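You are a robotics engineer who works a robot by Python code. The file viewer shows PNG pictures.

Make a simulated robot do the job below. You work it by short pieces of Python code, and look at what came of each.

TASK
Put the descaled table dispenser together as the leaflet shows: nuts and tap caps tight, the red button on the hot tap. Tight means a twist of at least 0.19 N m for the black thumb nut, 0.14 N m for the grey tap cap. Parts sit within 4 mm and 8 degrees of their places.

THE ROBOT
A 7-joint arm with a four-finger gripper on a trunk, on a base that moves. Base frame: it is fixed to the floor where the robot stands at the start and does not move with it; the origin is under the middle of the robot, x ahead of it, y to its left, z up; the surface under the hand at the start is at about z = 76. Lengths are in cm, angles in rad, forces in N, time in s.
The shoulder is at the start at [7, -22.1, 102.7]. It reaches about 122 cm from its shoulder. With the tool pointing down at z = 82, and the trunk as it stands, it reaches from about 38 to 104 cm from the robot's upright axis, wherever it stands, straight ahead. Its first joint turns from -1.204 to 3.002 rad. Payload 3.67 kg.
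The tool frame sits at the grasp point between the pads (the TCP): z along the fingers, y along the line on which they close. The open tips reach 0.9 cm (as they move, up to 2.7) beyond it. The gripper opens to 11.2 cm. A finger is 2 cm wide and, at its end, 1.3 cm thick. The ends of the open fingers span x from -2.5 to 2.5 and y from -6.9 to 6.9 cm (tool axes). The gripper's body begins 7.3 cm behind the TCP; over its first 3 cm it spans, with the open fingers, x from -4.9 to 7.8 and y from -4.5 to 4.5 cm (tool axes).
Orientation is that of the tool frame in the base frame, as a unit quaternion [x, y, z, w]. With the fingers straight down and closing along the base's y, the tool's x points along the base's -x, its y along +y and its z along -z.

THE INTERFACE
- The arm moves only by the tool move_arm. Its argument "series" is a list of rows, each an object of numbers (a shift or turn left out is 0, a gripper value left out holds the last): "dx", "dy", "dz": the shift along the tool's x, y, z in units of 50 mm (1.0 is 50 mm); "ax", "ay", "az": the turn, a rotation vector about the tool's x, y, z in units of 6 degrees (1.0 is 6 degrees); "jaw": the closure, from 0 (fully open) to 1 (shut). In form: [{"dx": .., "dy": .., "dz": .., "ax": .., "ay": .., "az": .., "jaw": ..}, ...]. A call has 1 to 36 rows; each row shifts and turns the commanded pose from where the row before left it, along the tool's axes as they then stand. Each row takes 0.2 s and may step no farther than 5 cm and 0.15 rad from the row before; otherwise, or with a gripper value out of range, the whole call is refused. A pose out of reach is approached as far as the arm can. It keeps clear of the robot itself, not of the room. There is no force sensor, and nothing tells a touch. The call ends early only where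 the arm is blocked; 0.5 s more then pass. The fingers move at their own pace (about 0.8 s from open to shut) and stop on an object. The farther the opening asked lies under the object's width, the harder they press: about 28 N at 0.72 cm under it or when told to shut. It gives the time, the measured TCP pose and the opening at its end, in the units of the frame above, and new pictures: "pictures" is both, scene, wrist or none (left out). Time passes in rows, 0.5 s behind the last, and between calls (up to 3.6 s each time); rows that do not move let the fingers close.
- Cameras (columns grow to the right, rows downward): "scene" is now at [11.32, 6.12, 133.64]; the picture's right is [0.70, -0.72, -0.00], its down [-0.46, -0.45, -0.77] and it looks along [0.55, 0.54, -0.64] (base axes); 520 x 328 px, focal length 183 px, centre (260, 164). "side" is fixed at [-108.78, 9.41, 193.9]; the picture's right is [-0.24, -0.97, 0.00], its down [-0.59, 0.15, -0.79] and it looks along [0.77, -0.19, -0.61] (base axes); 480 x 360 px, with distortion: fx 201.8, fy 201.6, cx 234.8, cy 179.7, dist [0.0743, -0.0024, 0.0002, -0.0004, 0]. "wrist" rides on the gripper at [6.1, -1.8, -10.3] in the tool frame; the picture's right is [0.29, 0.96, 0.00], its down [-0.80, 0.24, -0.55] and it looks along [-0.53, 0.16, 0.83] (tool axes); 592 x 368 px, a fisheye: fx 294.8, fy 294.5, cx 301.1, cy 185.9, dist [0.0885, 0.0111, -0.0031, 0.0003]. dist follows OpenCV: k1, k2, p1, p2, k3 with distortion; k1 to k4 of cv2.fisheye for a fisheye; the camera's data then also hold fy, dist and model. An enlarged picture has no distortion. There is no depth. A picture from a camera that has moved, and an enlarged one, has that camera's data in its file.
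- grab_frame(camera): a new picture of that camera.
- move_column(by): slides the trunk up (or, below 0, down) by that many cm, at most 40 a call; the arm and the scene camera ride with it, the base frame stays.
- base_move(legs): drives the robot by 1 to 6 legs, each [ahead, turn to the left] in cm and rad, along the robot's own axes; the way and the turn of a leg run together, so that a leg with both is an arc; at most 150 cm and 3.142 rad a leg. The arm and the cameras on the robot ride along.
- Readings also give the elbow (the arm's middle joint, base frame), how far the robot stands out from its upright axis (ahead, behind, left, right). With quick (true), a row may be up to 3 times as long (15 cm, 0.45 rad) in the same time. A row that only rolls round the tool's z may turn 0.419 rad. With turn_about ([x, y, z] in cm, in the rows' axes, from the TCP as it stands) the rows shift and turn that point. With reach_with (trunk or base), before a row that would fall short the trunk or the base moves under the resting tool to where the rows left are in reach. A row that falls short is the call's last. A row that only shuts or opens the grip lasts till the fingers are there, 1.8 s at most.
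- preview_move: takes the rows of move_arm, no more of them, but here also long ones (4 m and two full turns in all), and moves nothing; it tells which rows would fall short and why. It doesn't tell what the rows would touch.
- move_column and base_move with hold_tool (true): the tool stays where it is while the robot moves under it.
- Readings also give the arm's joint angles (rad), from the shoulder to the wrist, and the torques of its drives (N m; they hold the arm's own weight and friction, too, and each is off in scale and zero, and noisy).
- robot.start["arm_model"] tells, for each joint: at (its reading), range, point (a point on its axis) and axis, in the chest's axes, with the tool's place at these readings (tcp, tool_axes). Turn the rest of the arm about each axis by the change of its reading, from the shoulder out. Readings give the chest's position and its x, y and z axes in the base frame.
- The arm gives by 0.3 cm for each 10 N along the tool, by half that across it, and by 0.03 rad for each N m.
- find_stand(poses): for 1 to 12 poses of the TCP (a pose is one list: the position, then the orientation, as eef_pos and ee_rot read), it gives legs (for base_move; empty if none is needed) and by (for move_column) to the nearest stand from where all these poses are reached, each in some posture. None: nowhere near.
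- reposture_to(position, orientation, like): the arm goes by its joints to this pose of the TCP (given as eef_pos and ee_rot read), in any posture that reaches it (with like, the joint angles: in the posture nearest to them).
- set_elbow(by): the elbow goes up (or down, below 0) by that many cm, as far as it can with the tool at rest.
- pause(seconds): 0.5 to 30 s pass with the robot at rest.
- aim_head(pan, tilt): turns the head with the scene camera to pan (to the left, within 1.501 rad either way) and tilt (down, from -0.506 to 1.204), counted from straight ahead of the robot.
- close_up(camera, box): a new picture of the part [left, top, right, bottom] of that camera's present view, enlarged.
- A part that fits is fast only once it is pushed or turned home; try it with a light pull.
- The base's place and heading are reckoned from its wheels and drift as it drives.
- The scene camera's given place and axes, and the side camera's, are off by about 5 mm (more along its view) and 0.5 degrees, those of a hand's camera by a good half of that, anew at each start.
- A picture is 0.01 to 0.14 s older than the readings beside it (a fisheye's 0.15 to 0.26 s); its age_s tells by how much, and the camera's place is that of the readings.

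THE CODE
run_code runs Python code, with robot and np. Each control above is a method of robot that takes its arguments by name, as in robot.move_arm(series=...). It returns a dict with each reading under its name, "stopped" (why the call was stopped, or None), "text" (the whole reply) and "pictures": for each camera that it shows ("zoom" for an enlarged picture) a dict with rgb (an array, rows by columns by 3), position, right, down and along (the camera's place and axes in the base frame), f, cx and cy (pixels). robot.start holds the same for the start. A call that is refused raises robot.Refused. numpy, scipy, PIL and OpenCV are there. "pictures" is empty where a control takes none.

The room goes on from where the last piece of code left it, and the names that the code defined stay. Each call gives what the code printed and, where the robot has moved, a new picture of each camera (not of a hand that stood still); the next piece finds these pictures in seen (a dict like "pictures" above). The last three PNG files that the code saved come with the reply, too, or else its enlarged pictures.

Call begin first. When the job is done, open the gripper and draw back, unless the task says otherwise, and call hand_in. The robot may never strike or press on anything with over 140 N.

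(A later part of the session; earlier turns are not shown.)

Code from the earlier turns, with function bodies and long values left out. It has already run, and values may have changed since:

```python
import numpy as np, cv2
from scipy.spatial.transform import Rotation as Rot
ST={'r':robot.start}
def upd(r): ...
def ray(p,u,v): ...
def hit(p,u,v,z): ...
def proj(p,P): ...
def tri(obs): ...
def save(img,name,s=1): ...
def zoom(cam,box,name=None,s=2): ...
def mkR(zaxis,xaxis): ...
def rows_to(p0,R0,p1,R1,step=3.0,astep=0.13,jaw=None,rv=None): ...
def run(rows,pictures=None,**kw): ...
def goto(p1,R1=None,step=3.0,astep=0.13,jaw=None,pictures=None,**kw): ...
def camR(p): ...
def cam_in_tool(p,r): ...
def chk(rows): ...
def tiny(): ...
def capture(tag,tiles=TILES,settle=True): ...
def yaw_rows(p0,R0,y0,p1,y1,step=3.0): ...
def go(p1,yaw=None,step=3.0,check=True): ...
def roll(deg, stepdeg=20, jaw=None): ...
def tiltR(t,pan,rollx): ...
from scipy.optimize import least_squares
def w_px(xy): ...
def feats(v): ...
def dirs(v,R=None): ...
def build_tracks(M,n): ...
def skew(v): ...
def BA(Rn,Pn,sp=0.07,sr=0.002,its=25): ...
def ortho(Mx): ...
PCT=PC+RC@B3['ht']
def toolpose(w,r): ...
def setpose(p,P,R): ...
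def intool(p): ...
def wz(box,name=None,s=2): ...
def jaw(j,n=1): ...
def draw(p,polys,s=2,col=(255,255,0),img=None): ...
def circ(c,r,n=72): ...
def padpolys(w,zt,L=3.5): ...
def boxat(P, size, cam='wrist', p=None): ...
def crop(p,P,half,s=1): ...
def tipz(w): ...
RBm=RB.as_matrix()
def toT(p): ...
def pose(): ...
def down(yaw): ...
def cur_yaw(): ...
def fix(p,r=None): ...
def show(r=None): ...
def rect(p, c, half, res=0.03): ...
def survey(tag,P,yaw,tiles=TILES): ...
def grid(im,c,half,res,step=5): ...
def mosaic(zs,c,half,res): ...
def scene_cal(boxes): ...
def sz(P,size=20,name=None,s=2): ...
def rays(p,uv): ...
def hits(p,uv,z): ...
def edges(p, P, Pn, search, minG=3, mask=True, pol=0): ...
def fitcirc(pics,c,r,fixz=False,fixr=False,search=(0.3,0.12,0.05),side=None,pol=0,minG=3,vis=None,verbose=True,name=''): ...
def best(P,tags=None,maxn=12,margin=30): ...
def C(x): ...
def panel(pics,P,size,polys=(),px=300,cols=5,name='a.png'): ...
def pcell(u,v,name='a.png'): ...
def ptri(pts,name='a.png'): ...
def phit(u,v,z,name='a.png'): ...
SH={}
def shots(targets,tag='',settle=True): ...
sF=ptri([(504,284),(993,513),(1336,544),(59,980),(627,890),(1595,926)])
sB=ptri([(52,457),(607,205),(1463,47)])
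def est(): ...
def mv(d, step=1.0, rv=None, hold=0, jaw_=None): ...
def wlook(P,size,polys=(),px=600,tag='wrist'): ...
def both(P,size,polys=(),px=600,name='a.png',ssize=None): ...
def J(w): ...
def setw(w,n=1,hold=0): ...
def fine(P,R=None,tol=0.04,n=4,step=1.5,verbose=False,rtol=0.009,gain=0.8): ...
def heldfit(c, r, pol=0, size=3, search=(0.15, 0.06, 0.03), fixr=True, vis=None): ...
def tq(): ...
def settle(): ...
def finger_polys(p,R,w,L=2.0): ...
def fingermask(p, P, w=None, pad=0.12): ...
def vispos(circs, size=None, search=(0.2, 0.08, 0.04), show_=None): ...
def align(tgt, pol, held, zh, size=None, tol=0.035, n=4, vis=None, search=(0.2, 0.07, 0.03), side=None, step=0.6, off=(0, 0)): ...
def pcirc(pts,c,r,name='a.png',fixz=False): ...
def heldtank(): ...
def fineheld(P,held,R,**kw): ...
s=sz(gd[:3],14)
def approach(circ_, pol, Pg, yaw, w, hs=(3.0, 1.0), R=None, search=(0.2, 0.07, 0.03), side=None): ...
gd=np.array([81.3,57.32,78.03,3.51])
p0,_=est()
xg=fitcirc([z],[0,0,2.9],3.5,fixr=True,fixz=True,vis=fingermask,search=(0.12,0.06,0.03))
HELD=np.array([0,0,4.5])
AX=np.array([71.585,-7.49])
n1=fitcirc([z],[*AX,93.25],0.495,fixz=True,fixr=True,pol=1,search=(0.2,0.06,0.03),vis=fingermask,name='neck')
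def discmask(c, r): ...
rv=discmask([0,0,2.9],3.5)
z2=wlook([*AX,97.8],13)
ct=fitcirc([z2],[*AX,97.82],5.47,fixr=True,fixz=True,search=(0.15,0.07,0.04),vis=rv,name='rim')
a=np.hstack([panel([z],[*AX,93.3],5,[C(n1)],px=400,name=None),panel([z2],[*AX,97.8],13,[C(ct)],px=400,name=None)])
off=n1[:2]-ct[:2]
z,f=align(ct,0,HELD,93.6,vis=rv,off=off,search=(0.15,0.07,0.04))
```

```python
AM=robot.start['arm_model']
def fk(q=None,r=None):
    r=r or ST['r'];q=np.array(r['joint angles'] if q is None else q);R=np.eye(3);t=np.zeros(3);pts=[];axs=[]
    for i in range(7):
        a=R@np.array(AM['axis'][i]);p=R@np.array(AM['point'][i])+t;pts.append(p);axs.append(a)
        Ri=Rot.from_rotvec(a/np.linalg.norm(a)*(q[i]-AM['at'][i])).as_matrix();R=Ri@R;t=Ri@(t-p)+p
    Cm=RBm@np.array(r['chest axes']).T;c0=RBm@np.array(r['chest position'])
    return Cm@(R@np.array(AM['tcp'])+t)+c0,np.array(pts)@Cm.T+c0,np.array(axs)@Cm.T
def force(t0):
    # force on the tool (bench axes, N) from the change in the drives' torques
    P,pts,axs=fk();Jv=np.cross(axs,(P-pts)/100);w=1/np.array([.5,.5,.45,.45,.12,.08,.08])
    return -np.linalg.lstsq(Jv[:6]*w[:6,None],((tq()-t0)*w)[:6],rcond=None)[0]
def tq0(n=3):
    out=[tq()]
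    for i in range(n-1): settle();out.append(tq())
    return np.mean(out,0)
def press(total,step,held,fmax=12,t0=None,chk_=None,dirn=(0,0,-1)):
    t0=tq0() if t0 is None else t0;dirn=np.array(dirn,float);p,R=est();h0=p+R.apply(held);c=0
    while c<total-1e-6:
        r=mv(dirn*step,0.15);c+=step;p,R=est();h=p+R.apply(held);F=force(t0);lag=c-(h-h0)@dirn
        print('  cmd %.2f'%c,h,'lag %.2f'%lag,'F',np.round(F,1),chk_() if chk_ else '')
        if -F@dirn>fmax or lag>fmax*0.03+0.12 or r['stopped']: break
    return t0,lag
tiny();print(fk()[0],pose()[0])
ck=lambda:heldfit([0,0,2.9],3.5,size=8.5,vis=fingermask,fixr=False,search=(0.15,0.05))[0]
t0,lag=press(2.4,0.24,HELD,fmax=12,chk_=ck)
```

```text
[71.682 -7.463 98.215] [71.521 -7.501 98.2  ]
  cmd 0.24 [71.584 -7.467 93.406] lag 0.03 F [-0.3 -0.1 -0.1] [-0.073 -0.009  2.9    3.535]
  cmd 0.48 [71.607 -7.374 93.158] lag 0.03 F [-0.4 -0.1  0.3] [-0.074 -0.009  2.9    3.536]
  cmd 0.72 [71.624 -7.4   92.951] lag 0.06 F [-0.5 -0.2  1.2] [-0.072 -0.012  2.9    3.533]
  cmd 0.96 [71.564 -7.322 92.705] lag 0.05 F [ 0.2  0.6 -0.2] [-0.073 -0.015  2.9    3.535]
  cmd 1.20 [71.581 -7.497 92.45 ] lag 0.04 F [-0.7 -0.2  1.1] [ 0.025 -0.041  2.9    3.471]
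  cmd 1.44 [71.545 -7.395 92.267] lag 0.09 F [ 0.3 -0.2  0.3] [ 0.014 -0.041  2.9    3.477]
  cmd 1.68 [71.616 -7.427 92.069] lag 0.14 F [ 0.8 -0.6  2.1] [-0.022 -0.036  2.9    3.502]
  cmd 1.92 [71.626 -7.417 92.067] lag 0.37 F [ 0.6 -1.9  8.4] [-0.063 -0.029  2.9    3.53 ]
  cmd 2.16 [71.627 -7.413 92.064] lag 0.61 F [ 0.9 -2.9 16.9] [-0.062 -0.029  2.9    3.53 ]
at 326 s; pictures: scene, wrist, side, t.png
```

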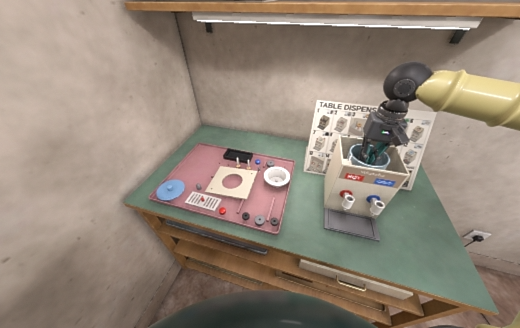

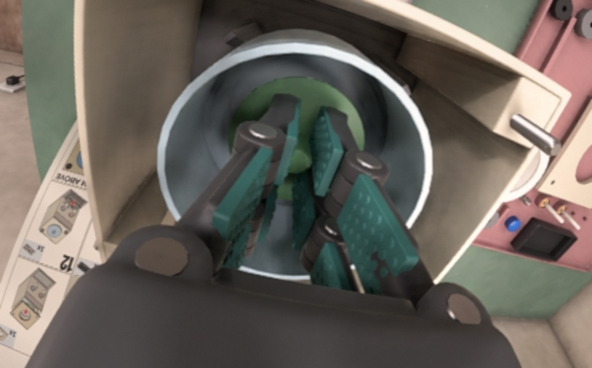

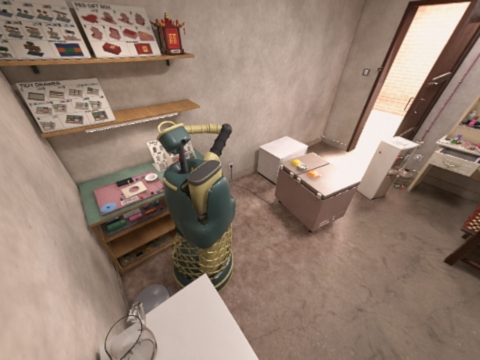

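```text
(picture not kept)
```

```python
tiny();mv([0,0,0.55],0.15);print(force(t0))
press(0.3,0.15,HELD,fmax=5,t0=t0,dirn=(0,0,1));
```

```text
[ 0.652  0.326 -0.19 ]
  cmd 0.15 [71.654 -7.397 92.045] lag 0.23 F [ 0.2 -0.2 -0.8] 
  cmd 0.30 [71.565 -7.33  92.314] lag 0.11 F [ 0.5  0.8 -0.2]
at 328 s; pictures: scene, wrist, side, t.png
```

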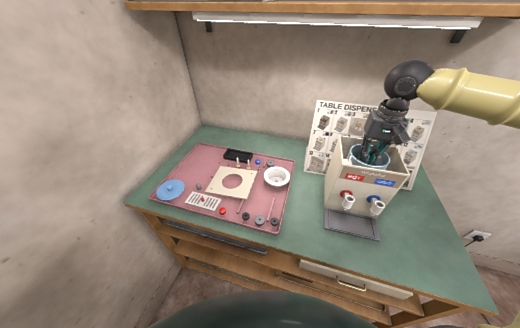

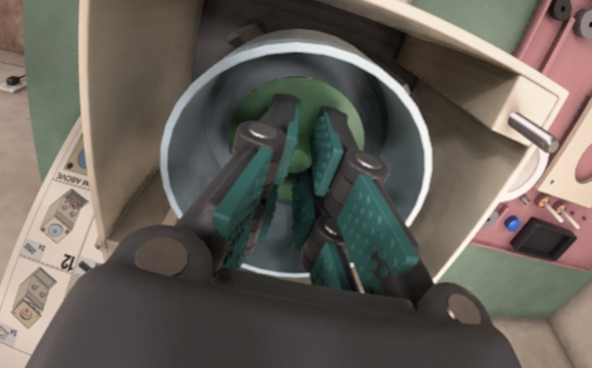

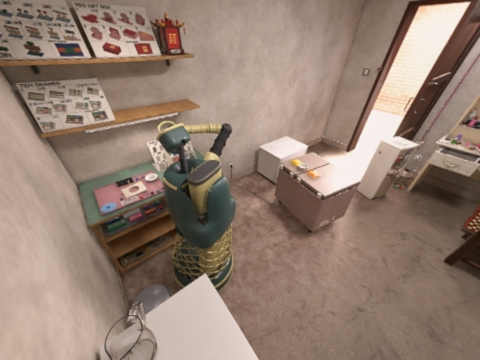

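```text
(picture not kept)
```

```python
press(0.6,0.2,HELD,fmax=6,t0=t0);mv([0,0,0.25]);setw(3.2,3,1);mv([0,0,6],1.5);settle()
z=wlook([*AX,93.7],9);g1=fitcirc([z],[*AX,93.68],3.51,fixr=True,search=(0.15,0.07,0.04),vis=fingermask,name='baffle')
panel([z],[*AX,93.7],9,[C(g1)],px=400);
go([71,-7,106],0);go([66,25,100],0);setw(11.2)
PT=dict(plate=([67,37.5,77],23),plFR=([59.8,29,77.7],8),plFL=([59.5,45.7,77],8),plBR=([75,29.5,77.7],8),plBL=([74.3,46,77],8),stems=([76.3,36,78],11),spr2=([76.3,29,77.5],5),spr1=([76.5,16.5,77.5],6))
for i,(P,y) in enumerate([([60,35,94],0),([66,30,94],70),([74,36,94],165)]):
    go(P,y);o=shots(PT,'P%d'%i);print(list(o))
pp=SH['plate'];print([p['tag'] for p in pp]);panel(pp,[67,37.5,77],27,px=560,cols=3,name='b.png');
```

```text
cmd 0.20 [71.495 -7.38  92.235] lag 0.12 F [ 0.4 -0.3  0.6] 
  cmd 0.40 [71.606 -7.408 91.973] lag 0.06 F [ 0.3 -0.4  1.3] 
  cmd 0.60 [71.537 -7.473 91.985] lag 0.27 F [-0.8  1.1  9.3] 
baffle c [71.666 -7.402 93.55 ] r 3.510 n 1 55 inl 0.98
['plate', 'plFR', 'plFL', 'plBR', 'plBL', 'stems', 'spr2']
['plate', 'plFR', 'plFL', 'plBR', 'plBL', 'stems', 'spr2']
['plate', 'plFR', 'plFL', 'plBR', 'plBL', 'stems', 'spr2', 'spr1']
['F0', 'F2', 'F3', 'P0', 'P1', 'P2']
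at 347 s; pictures: scene, wrist, side, a.png, b.png
```

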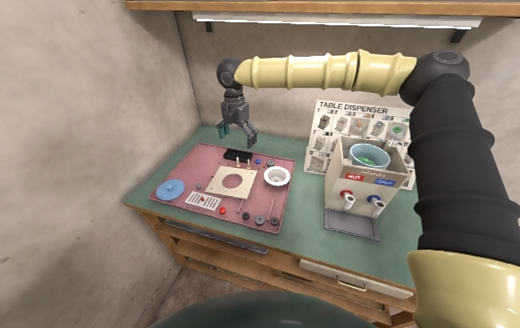

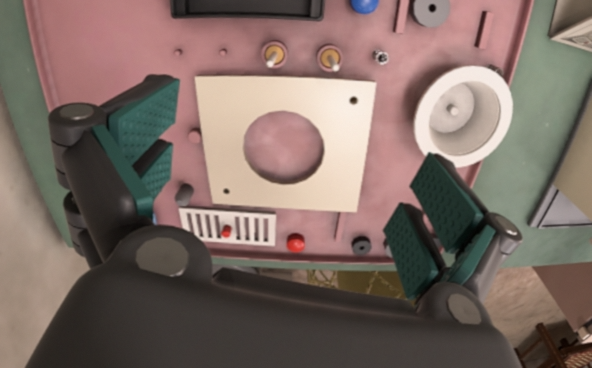

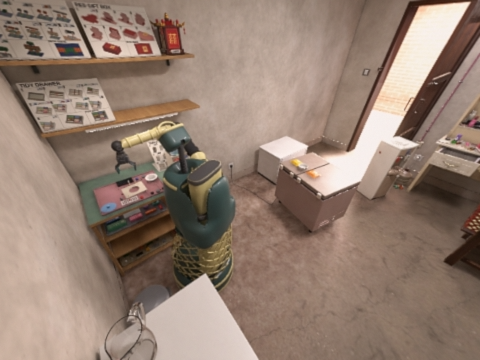

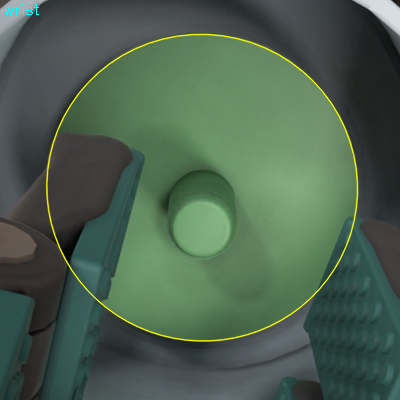

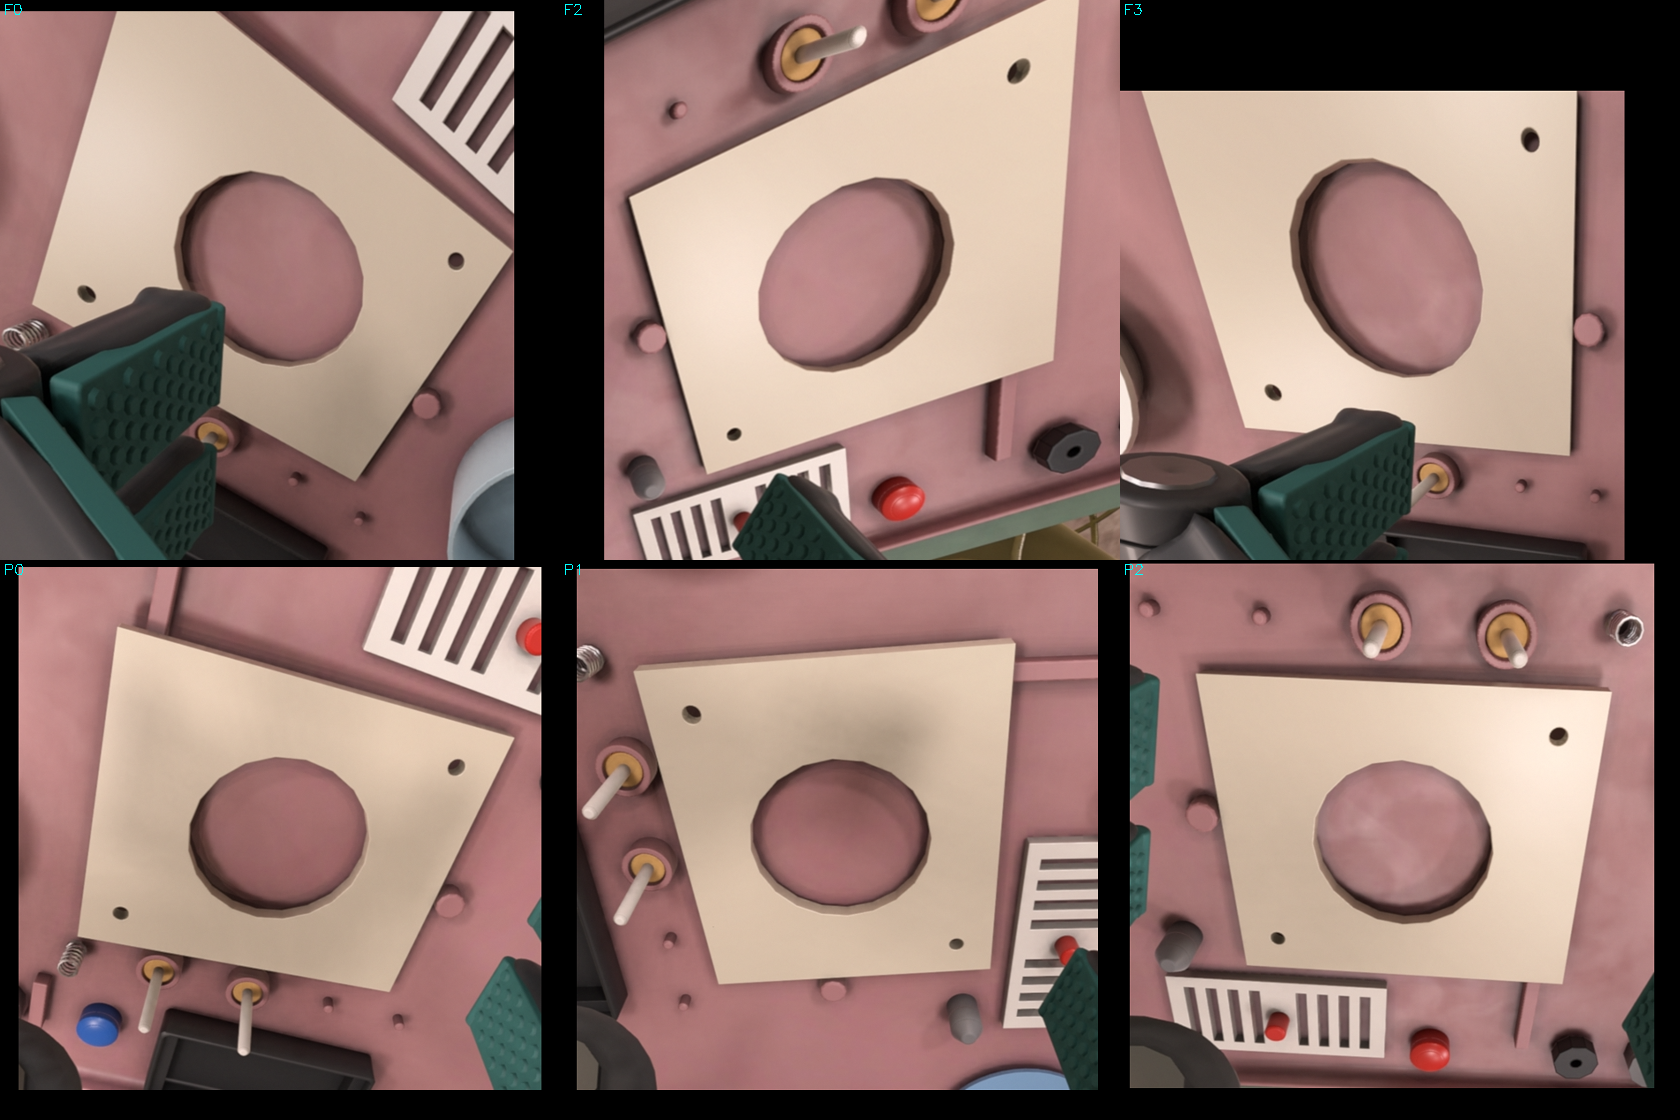

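```python
n='b.png'
pFL=ptri([(513,251),(707,473),(515,738),(990,969),(1248,965)],n);pBL=ptri([(356,481),(629,198),(1570,455),(389,992),(719,984),(1197,674)],n)
pBR=ptri([(33,303),(1245,428),(79,937),(635,671),(1611,691)],n);pFR=ptri([(1053,360),(118,627),(1016,644),(1562,984)],n)
hF=ptri([(456,261),(734,434),(1530,139),(456,767),(956,944),(1278,938)],n);hB=ptri([(86,294),(1019,71),(1273,392),(121,913),(691,714),(1558,736)],n)
print(np.linalg.norm(pFL-pFR),np.linalg.norm(pBL-pBR),np.linalg.norm(pFL-pBL),np.linalg.norm(pFR-pBR),np.linalg.norm(hF-hB),np.linalg.norm(sF-sB))
pc=(pFL+pFR+pBL+pBR)/4;px_=(pBL+pBR-pFL-pFR);px_/=np.linalg.norm(px_);py_=(pFL+pBL-pFR-pBR);py_-=px_*(py_@px_);py_/=np.linalg.norm(py_);RPL=np.stack([px_,py_,np.cross(px_,py_)],1);print(pc,RPL)
print((hF-pc)@RPL,(hB-pc)@RPL)
print('stems',ptri([(1369,650),(144,1027),(589,813)][1:]+[(1520,660)],n),ptri([(860,36),(244,1049),(620,918),(1369,650)],n))
print('peg',ptri([(426,405),(651,337),(1587,329),(450,905),(833,990),(1201,816)],n))
ims=[]
for k,P in (('plFR',pFR),('plBR',pBR),('plFL',pFL)):
    ims.append(panel(SH[k],P,6,px=330,cols=3,name=None))
s=sz([76.4,16.8,77.5],8);s['tag']='scene'
save(np.vstack(ims),'a.png');panel(SH['spr1'][-1:],[76.4,16.8,77.5],6,px=330,name='c.png');
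```

```text
tri [59.243 45.658 77.222] [0.078 0.056 0.142 0.086 0.039]
tri [74.237 45.966 77.16 ] [0.051 0.041 0.025 0.099 0.062 0.04 ]
tri [74.586 28.995 78.234] [0.129 0.104 0.144 0.041 0.023]
tri [59.579 28.728 78.34 ] [0.07  0.087 0.024 0.021]
tri [61.17  43.785 77.328] [0.069 0.038 0.03  0.107 0.091 0.033]
tri [72.652 30.817 78.141] [0.093 0.051 0.036 0.13  0.05  0.038]
16.970903768174004 17.008678174081655 14.997252778127383 15.009320308356221 17.340029525974064 17.336551100476875
[66.911 37.337 77.739] [[ 1.    -0.02   0.004]
 [ 0.019  0.998  0.065]
 [-0.006 -0.065  0.998]]
[-5.614  6.572 -0.018] [ 5.613 -6.643  0.006]
tri [76.304 33.32  81.819] [0.084 0.074 0.063]
tri [76.366 38.311 81.827] [0.111 0.129 0.104 0.07 ]
stems [76.304 33.32  81.819] [76.366 38.311 81.827]
tri [67.925 46.651 77.284] [0.103 0.039 0.078 0.145 0.075 0.086]
peg [67.925 46.651 77.284]
at 347 s; pictures: a.png, c.png
```

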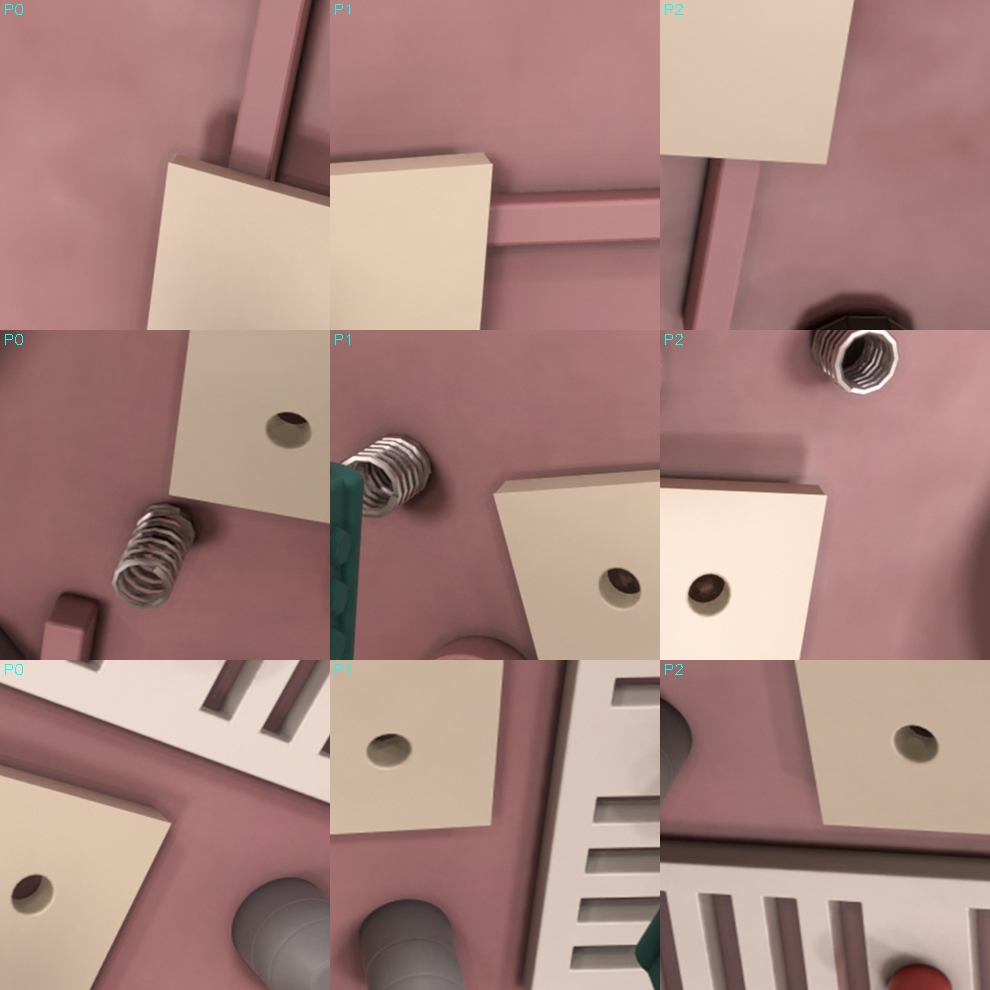

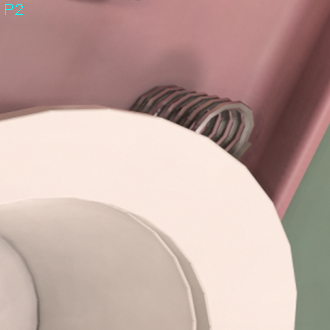

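```python
tiny()
s=sz(pFR+[0,3,0],9);s['tag']='scene'
nrm=RPL[:,2]
def platepolys(c,Rm,t=0):
    P=np.array([[-7.5,8.5,-t],[7.5,8.5,-t],[7.5,-8.5,-t],[-7.5,-8.5,-t],[-7.5,8.5,-t]]);return [c+P@Rm.T]
a=panel([s,SH['plFR'][1]],pFR,4,platepolys(pc,RPL,0.6)+platepolys(pc,RPL,0.0),px=400,name=None)
Rg=mkR(-nrm,-RPL[:,0]);Pg=pc+RPL@np.array([0,-5.93,-0.6+2.6])
go([67,31,88],0);setw(6.3);fine(Pg+[0,0,1.6],Rg,tol=0.06,step=1);settle();p,R=est()
z=wz([120,0,420,280]);s=sz(pc+[0,-4,0],26);s['tag']='scene'
polys=platepolys(pc,RPL)+[pc+(circ([0,0,0],4.2))@RPL.T]+finger_polys(p-[0,0,1.15],R,6.3)
b=panel([z,s],pc+[0,-5,0],15,polys,px=400,name=None);save(np.hstack([a,b]),'a.png')
```

```text
fine 1 err [-0.007  0.023  0.059] rot [-4.089  0.609  3.246]
at 355 s; pictures: scene, wrist, side, t.png, a.png
```

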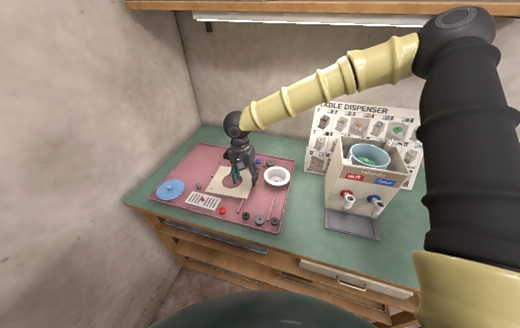

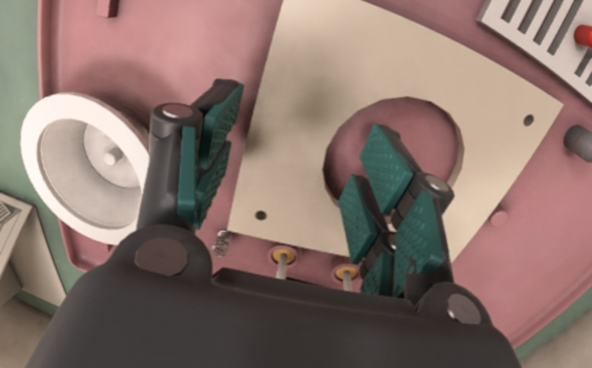

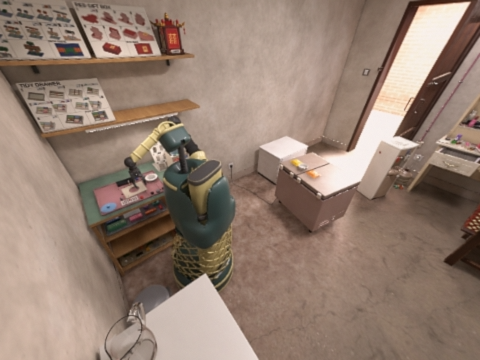

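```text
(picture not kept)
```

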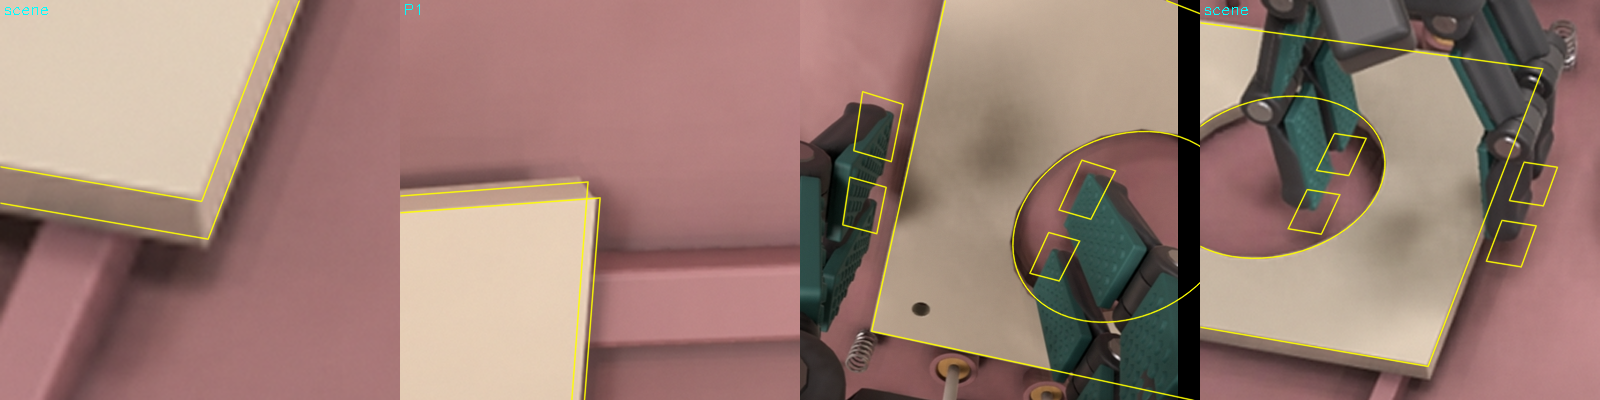

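```python
tiny();t0=tq0();mv(-nrm*1.72,0.3);p,R=est();print((p-pc)@RPL,force(t0))
setw(4.2,6,2);show();p,R=est();print((p-pc)@RPL,force(t0));HP0=R.inv().apply(pc-p);print(HP0)
mv([0,-0.1,0.6],0.15);mv([0,0,5],0.7);show();print(force(t0))
p,R=pose();goto(p,down(0.9));settle()
def plate_holes():
    out=[];zs=[]
    for c in HOLES:
        x,z=heldfit(c,0.37,size=2.5,fixr=False,pol=1,search=(0.25,0.08,0.03));out.append(x);zs.append(draw(z,[C(x)],0.6))
    return np.array(out),np.hstack(zs)
HOLES=[np.array([5.61,5.93+6.6,HP0[2]]),np.array([-5.61,5.93-6.6,HP0[2]])]
x,im=plate_holes();print(x,np.linalg.norm(x[0,:2]-x[1,:2]));save(im,'a.png')
s=sz(pose()[0]+[0,6,-2],30,'b.png',1.5)
```

```text
[-0.017 -5.973  1.93 ] [ 0.421 -0.486  0.839]
t 360.0 T [67.169 31.444 79.96 ] yaw 1.1 z [-0.006 -0.062 -0.998] w 4.94 q [ 2.091  0.391  0.949  1.977 -1.22  -1.105  1.686] stop None
[ 0.059 -6.02   1.818] [-0.088 -0.281  0.676]
[0.06  6.018 1.825]
t 363.4 T [67.009 31.351 85.53 ] yaw 1.1 z [-0.005 -0.064 -0.998] w 4.94 q [ 2.147  0.417  1.     1.974 -1.154 -1.175  1.655] stop None
[-0.797 -0.706  0.75 ]
[[ 5.587 12.686  1.825  0.382]
 [-5.616 -0.602  1.825  0.391]] 17.38049206039916
at 365 s; pictures: scene, wrist, side, t.png, a.png, b.png
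```

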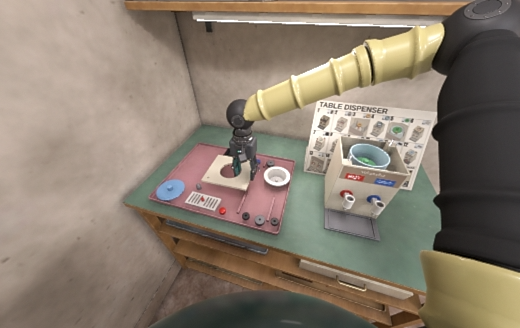

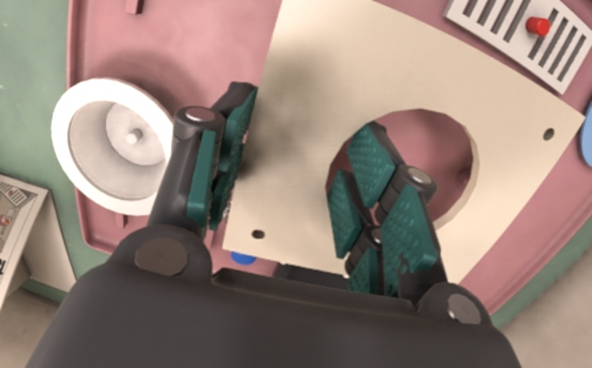

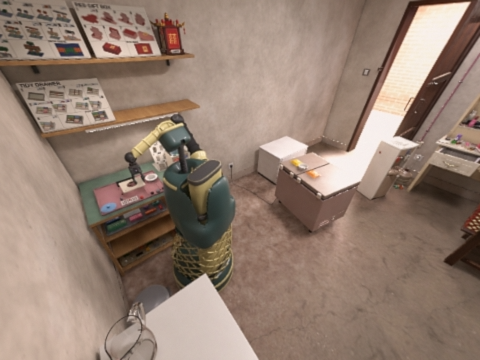

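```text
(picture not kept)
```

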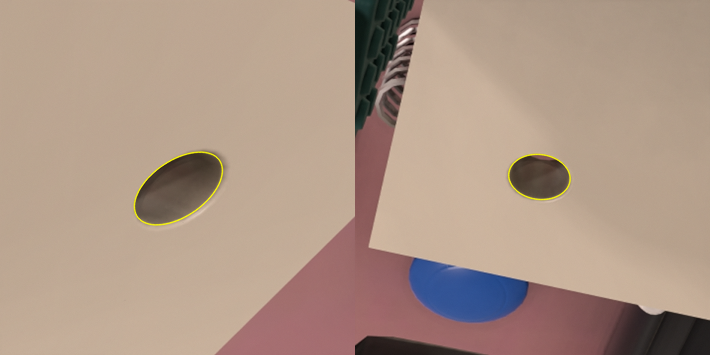

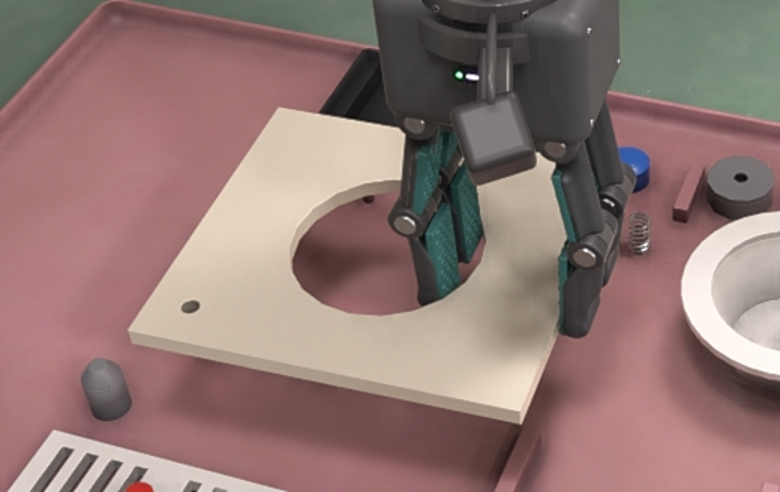

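```python
def seg(a,b,n=30,m=0.04):
    t=np.linspace(m,1-m,n)[:,None];return np.array(a,float)*(1-t)+np.array(b,float)*t
def fitpose(pics,curves,R0,t0,free=(0,1,2,3,4,5),search=(0.2,0.08,0.04),vis=None,minG=3,verbose=True):
    # curves: list of (points, outward points, polarity) in the part's axes
    R=np.array(R0,float);t=np.array(t0,float);free=list(free)
    for S in search:
        E=[]
        for p in pics:
            for P,Pn,pol in curves:
                W=P@R.T+t;uv,ok=edges(p,W,Pn@R.T+t,S,minG,pol=pol)
                if vis: ok&=vis(p,W)
                if ok.sum()>2:
                    tg=np.gradient(proj(p,W),axis=0);nn=np.c_[-tg[:,1],tg[:,0]];nn/=np.linalg.norm(nn,axis=1,keepdims=True)
                    E.append((p,P[ok],uv[ok],nn[ok],((W-p['position'])@p['along'])[ok]/p['f']))
        def f(y):
            x=np.zeros(6);x[free]=y;Rx=Rot.from_rotvec(x[3:]).as_matrix()@R
            return np.concatenate([np.einsum('ij,ij->i',proj(p,P@Rx.T+t+x[:3])-uv,nn)*sc_ for p,P,uv,nn,sc_ in E])
        s=least_squares(f,np.zeros(len(free)),loss='cauchy',f_scale=max(S/4,0.012));x=np.zeros(6);x[free]=s.x
        R=Rot.from_rotvec(x[3:]).as_matrix()@R;t=t+x[:3]
    if verbose: print('pose',t,'n',len(s.fun),'inl %.2f'%(np.abs(s.fun)<0.03).mean())
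    return R,t
def rectcurves(hx,hy,z=0,pol=0,n=30):
    c=np.array([[-hx,hy,z],[hx,hy,z],[hx,-hy,z],[-hx,-hy,z]]);out=[]
    for i in range(4):
        P=seg(c[i],c[(i+1)%4],n);out.append((P,P*[1.05,1.05,1],pol))
    return out
def circcurve(c,r,pol=0,n=36): return (circ(c,r,n)[:-1],circ(c,r*1.1,n)[:-1],pol)
PLC=rectcurves(7.5,8.5)+[circcurve([-5.6,6.6,0],0.385,1),circcurve([5.6,-6.6,0],0.385,1)]
Rt0=np.diag([-1.,1,-1])
def heldplate():
    zs=[intool(zoom('wrist',b)) for b in([200,0,400,140],[200,130,400,290],[400,0,592,150],[440,90,592,260])]
    R,t=fitpose(zs,PLC,Rt0,[-0.015,6.04,1.825],vis=fingermask);print(np.degrees(Rot.from_matrix(R@Rt0.T).as_rotvec()));return R,t,zs
tiny();RPt,tPt,zs=heldplate()
save(np.hstack([draw(z,[c[0]@RPt.T+tPt for c in PLC],0.65) for z in zs]),'a.png')
go([67,28,100],0.9,step=2);go([67,18,107.5],0.9,step=2);go([71.6,-2.5,107.5],0.9,step=2);settle();show()
z=wlook(sB,4);z['tag']='B';panel([z],sB,4,[circ(sB,0.17)],px=400,name='b.png');
```

```text
pose [0.002 6.009 1.769] n 203 inl 1.00
[-0.357 -0.258  0.121]
t 372.4 T [ 71.743  -2.527 107.38 ] yaw 0.6 z [-0.002 -0.002 -1.   ] w 4.94 q [ 2.553  1.134  1.007  2.096 -1.07  -1.691  1.234] stop None
at 372 s; pictures: scene, wrist, side, t.png, a.png, b.png
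```

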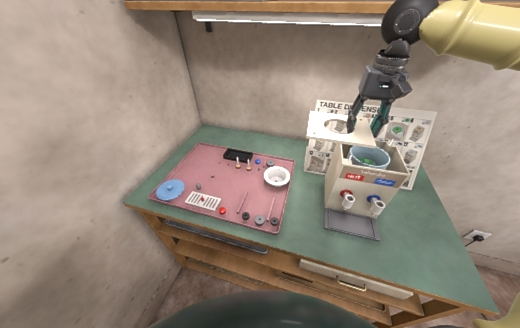

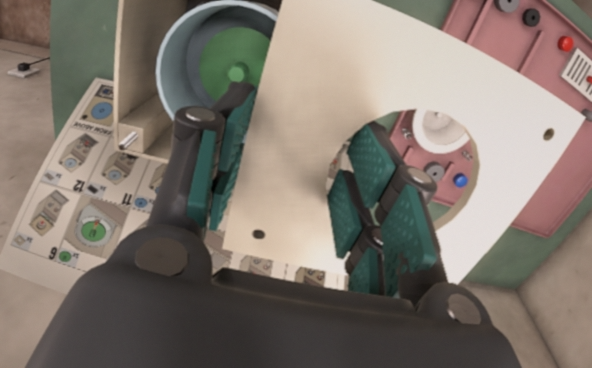

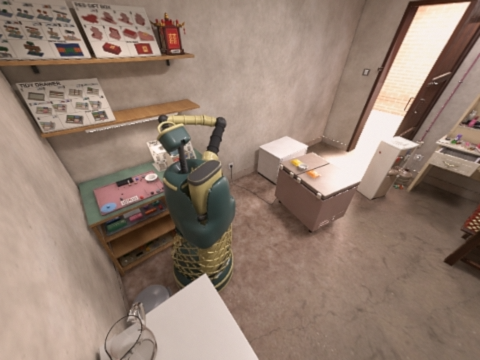

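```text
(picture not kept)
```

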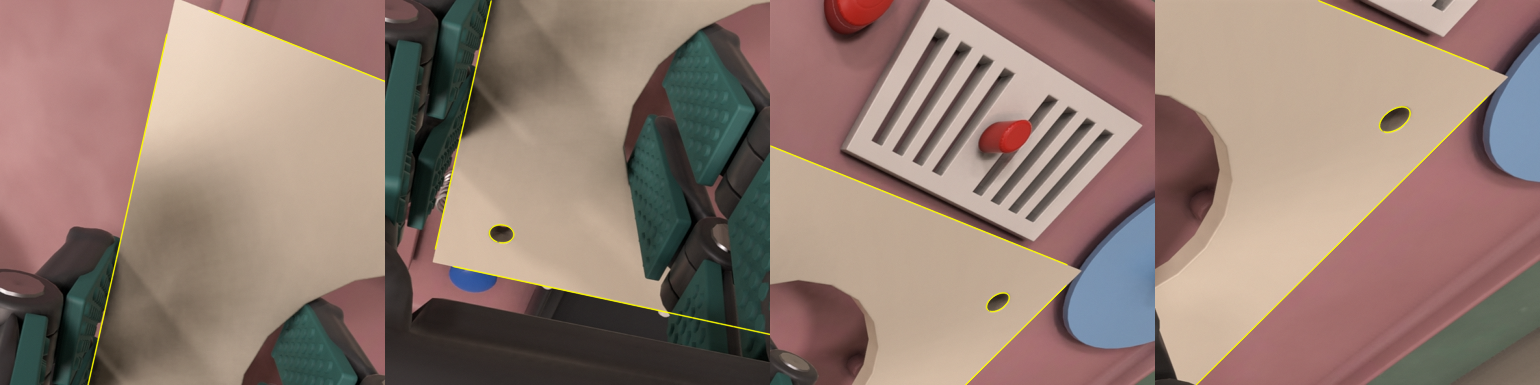

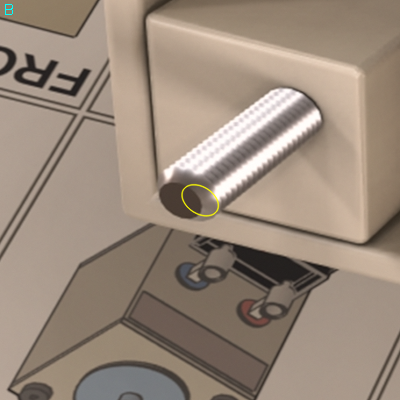

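```python
tiny()
def Rz(d): return Rot.from_rotvec([0,0,np.radians(d)]).as_matrix()
def yawof(R): return np.degrees(np.arctan2(R[1,0],R[0,0]))
stF=fitcirc(SH['studF'],sF,0.18,search=(0.1,0.05,0.03),name='studF');stB=fitcirc(SH['studB'],sB,0.18,search=(0.1,0.05,0.03),name='studB')
a=panel(SH['studB'],sB-[0,0,0.5],3,[C(stB)],px=260,cols=6,name=None);b=panel(SH['studF'][:5],sF-[0,0,0.5],3,[C(stF)],px=260,cols=6,name=None)
HC=rectcurves(7.45,8.45,0,-1)
for p in SH['house']:
    R_,t_=fitpose([p],HC,Rz(0.9),[71.6,-7.39,98.25],free=(0,1,2,5),search=(0.15,0.07,0.04),verbose=False);print(p['tag'],t_,yawof(R_))
save(np.vstack([a,b]),'a.png')
for d in ([0,0,0],[0,0,-1.5],[-1,1,0]):
    if any(d): mv(d);settle()
    z=wlook(sB,3);f=fitcirc([z],stB[:3]+[0,-0.1,0],stB[3],fixz=True,fixr=True,search=(0.15,0.06,0.03));print(pose()[0],z['tp'],fk()[0])
```

```text
studF c [ 65.902  -0.803 100.535] r 0.200 n 6 344 inl 0.89
studB c [ 77.307 -13.89  100.584] r 0.202 n 5 261 inl 0.94
H0 [71.52  -7.338 98.454] 0.9145314171263933
H1 [71.555 -7.444 98.522] 0.8600574114858307
H2 [71.709 -7.451 98.53 ] 0.7639961619871122
H3 [71.614 -7.358 98.478] 0.8426092098406915
H4 [71.573 -7.423 98.155] 0.8029522816036823
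Traceback (most recent call last):
  File "code67", line 9, in <module>
    R_,t_=fitpose([p],HC,Rz(0.9),[71.6,-7.39,98.25],free=(0,1,2,5),search=(0.15,0.07,0.04),verbose=False);print(p['tag'],t_,yawof(R_))
          ~~~~~~~^^^^^^^^^^^^^^^^^^^^^^^^^^^^^^^^^^^^^^^^^^^^^^^^^^^^^^^^^^^^^^^^^^^^^^^^^^^^^^^^^^^^^^^^
  File "code66", line 19, in fitpose
    s=least_squares(f,np.zeros(len(free)),loss='cauchy',f_scale=max(S/4,0.012));x=np.zeros(6);x[free]=s.x
  File "code66", line 18, in f
    return np.concatenate([np.einsum('ij,ij->i',proj(p,P@Rx.T+t+x[:3])-uv,nn)*sc_ for p,P,uv,nn,sc_ in E])
           ~~~~~~~~~~~~~~^^^^^^^^^^^^^^^^^^^^^^^^^^^^^^^^^^^^^^^^^^^^^^^^^^^^^^^^^^^^^^^^^^^^^^^^^^^^^^^^^
ValueError: need at least one array to concatenate
at 372 s; pictures: t.png
```

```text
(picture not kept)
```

```python
tiny();ims=[]
for d in ([0,0,0],[0,0,-1.5],[-1,1,0],[1,-1,-0.5]):
    if any(d): mv(d);settle()
    z=wlook(sB,3);f=fitcirc([z],stB[:3]+[0,-0.08,0],stB[3],fixz=True,fixr=True,search=(0.15,0.06,0.03));print(pose()[0],z['tp'],fk()[0]);ims.append(panel([z],sB,2.5,[C(f),C(stB)],px=300,name=None))
for st in (stF,stB):
    s=sz(st[:3],6);ims.append(panel([s],st[:3]-[0,0,.5],4,[C(st)],px=300,name=None))
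save(np.hstack(ims),'a.png')
```

```text
c [ 77.303 -13.995 100.584] r 0.202 n 1 90 inl 1.00
[ 71.743  -2.527 107.38 ] [ 71.715  -2.446 107.399] [ 71.711  -2.428 107.4  ]
 c [ 77.266 -14.002 100.584] r 0.202 n 1 90 inl 1.00
[ 71.603  -2.422 105.85 ] [ 71.669  -2.42  105.912] [ 71.736  -2.432 105.919]
 c [ 77.241 -13.958 100.584] r 0.202 n 1 90 inl 1.00
[ 70.594  -1.308 105.86 ] [ 70.543  -1.331 105.9  ] [ 70.585  -1.326 105.97 ]
 c [ 77.301 -14.013 100.584] r 0.202 n 1 90 inl 1.00
[ 71.706  -2.511 105.51 ] [ 71.621  -2.455 105.473] [ 71.629  -2.415 105.458]
at 377 s; pictures: scene, wrist, side, t.png, a.png
```

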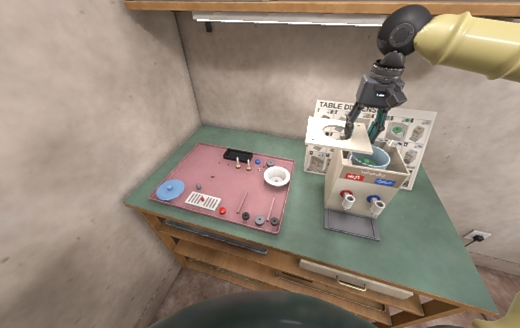

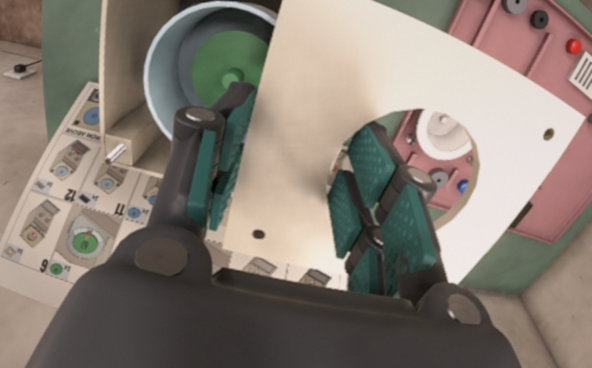

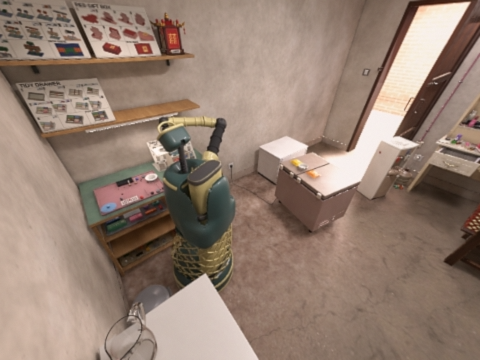

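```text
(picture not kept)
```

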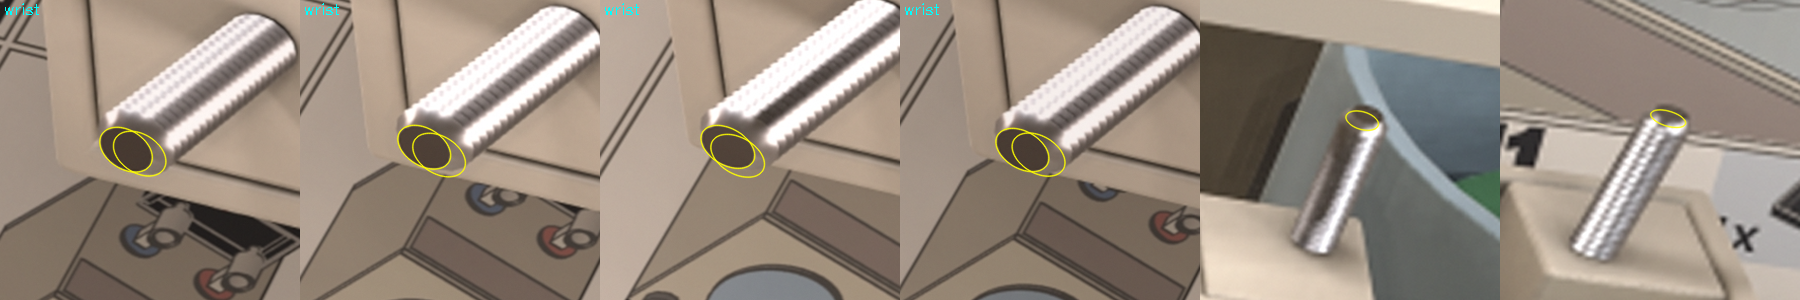

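```python
tiny()
HCEN=np.array([71.58,-7.39]);HYAW=0.8
def plate_goal(ztop):
    Rt=Rot.from_matrix(Rz(HYAW)@RPt.T);return np.r_[HCEN,ztop]-Rt.apply(tPt),Rt
P,Rt=plate_goal(103.3);goto(P,Rt,step=1.5);fine(P,Rt,tol=0.08,rtol=0.005,n=3)
P,Rt=plate_goal(102.0);fine(P,Rt,tol=0.05,rtol=0.005,step=0.5);settle();p,R=est()
Rw=R.as_matrix()@RPt;tw=p+R.apply(tPt);print(tw,yawof(Rw),Rw[:,2],[tw+Rw@h for h in([-5.6,6.6,-.8],[5.6,-6.6,-.8])])
ims=[]
for P_ in([64.1,0,100],[64.3,-15,100],[78.5,1,100]):
    s=sz(P_,12);ims.append(panel([s],P_,7,platepolys(tw,Rw)+platepolys(tw,Rw,0.8)+platepolys(np.r_[HCEN,98.35],Rz(HYAW)),px=450,name=None))
save(np.hstack(ims),'a.png');show()
```

```text
fine 3 err [ 0.022 -0.008  0.048] rot [-1.239 -4.326 -2.028]
fine 4 err [-0.109  0.083  0.03 ] rot [-4.101  4.061 -2.267]
[ 71.676  -7.458 101.998] 0.9278196429377099 [-0.004 -0.004  1.   ] [array([ 65.973,  -0.947, 101.201]), array([ 77.386, -13.964, 101.196])]
t 384.2 T [ 71.765 -13.561 103.79 ] yaw 1.1 z [-0.    -0.002 -1.   ] w 4.94 q [ 2.602  1.384  0.97   2.142 -1.197 -1.831  1.103] stop None
at 384 s; pictures: scene, wrist, side, t.png, a.png
```

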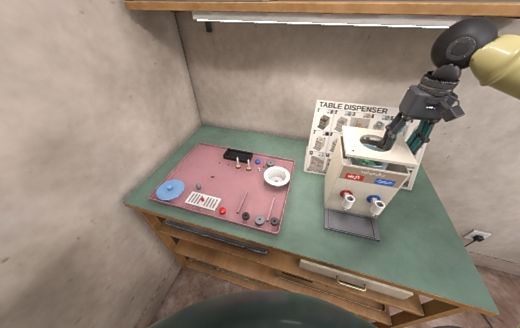

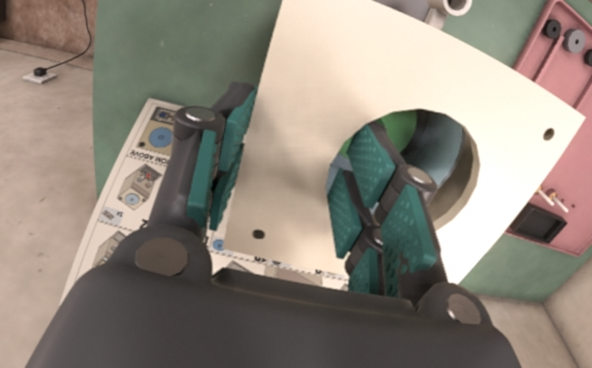

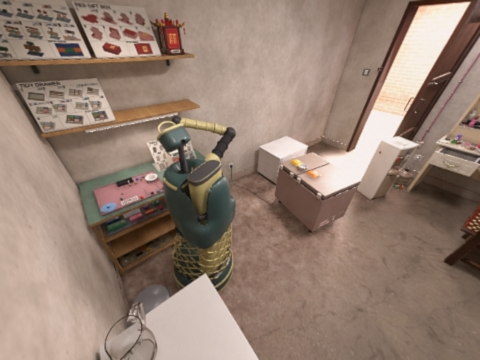

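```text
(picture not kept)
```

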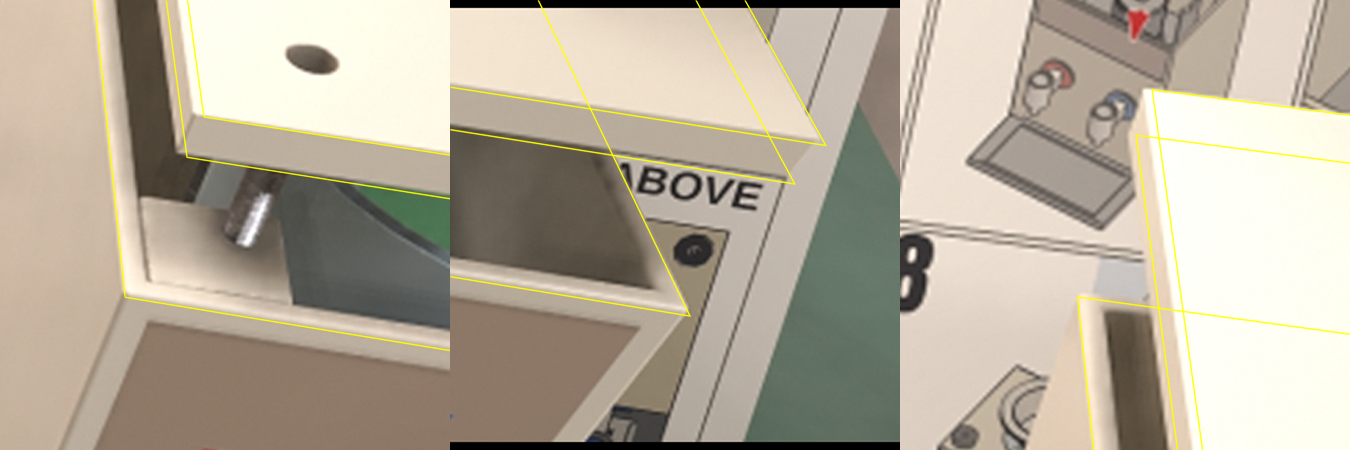

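```python
def scene_plate():
    settle();p,R=est();Rw=R.as_matrix()@RPt;tw=p+R.apply(tPt)
    ss=[sz(P_,15) for P_ in([65,-2,100],[65,-13,100],[76,0,101],[76,-13,102])]
    rc=rectcurves(7.5,8.5,0);rb=rectcurves(7.5,8.5,-0.8)
    Rp,tp=fitpose(ss,rc+[rb[3],circcurve([-5.6,6.6,0],0.385,1)],Rw,tw,free=(0,1,5),search=(0.15,0.07,0.04),verbose=False)
    st=[(seg([-5.6+a*0.3*0.3,6.6+a*0.3*0.95,0.3],[-5.6+a*0.3*0.3,6.6+a*0.3*0.95,1.0],10),)*2+(0,) for a in(1,-1)]
    print('model',tw,yawof(Rw),'scene',tp,yawof(Rp));return tp,Rp,ss
tiny();tp,Rp,ss=scene_plate()
# where the studs lie in the same camera (tops seen before the plate came)
save(np.hstack([panel([ss[0]],[64.5,-0.5,100],7,platepolys(tp,Rp)+[circ(np.r_[HCEN,98.4]+Rz(HYAW)@[-5.6,6.6,0],0.3),circ(tp+Rp@[-5.6,6.6,0],0.385)],px=500,name=None),panel([ss[1]],[64.5,-14,100],7,platepolys(tp,Rp),px=500,name=None)]),'a.png')
```

```text
model [ 71.676  -7.458 101.998] 0.9278196429377099 scene [ 71.754  -7.289 101.998] 1.2708794876854148
at 385 s; pictures: scene, wrist, side, t.png, a.png
```

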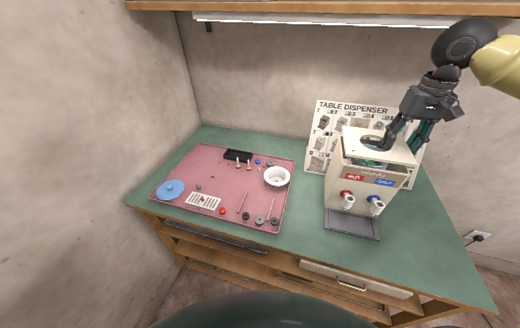

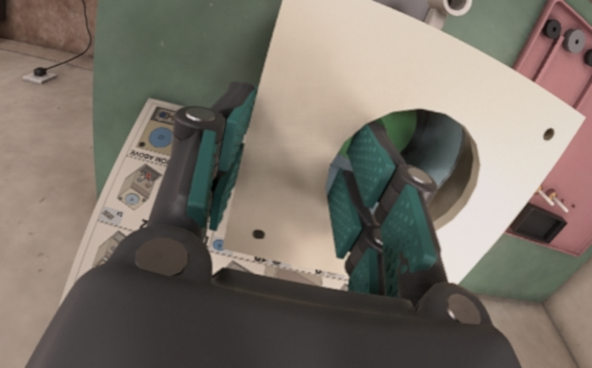

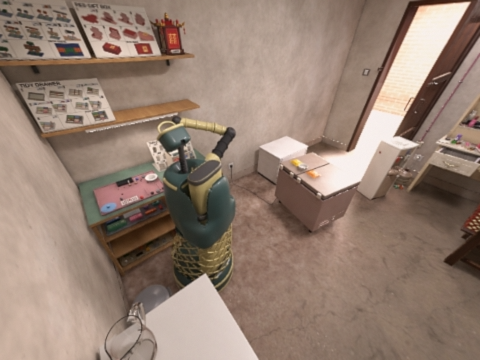

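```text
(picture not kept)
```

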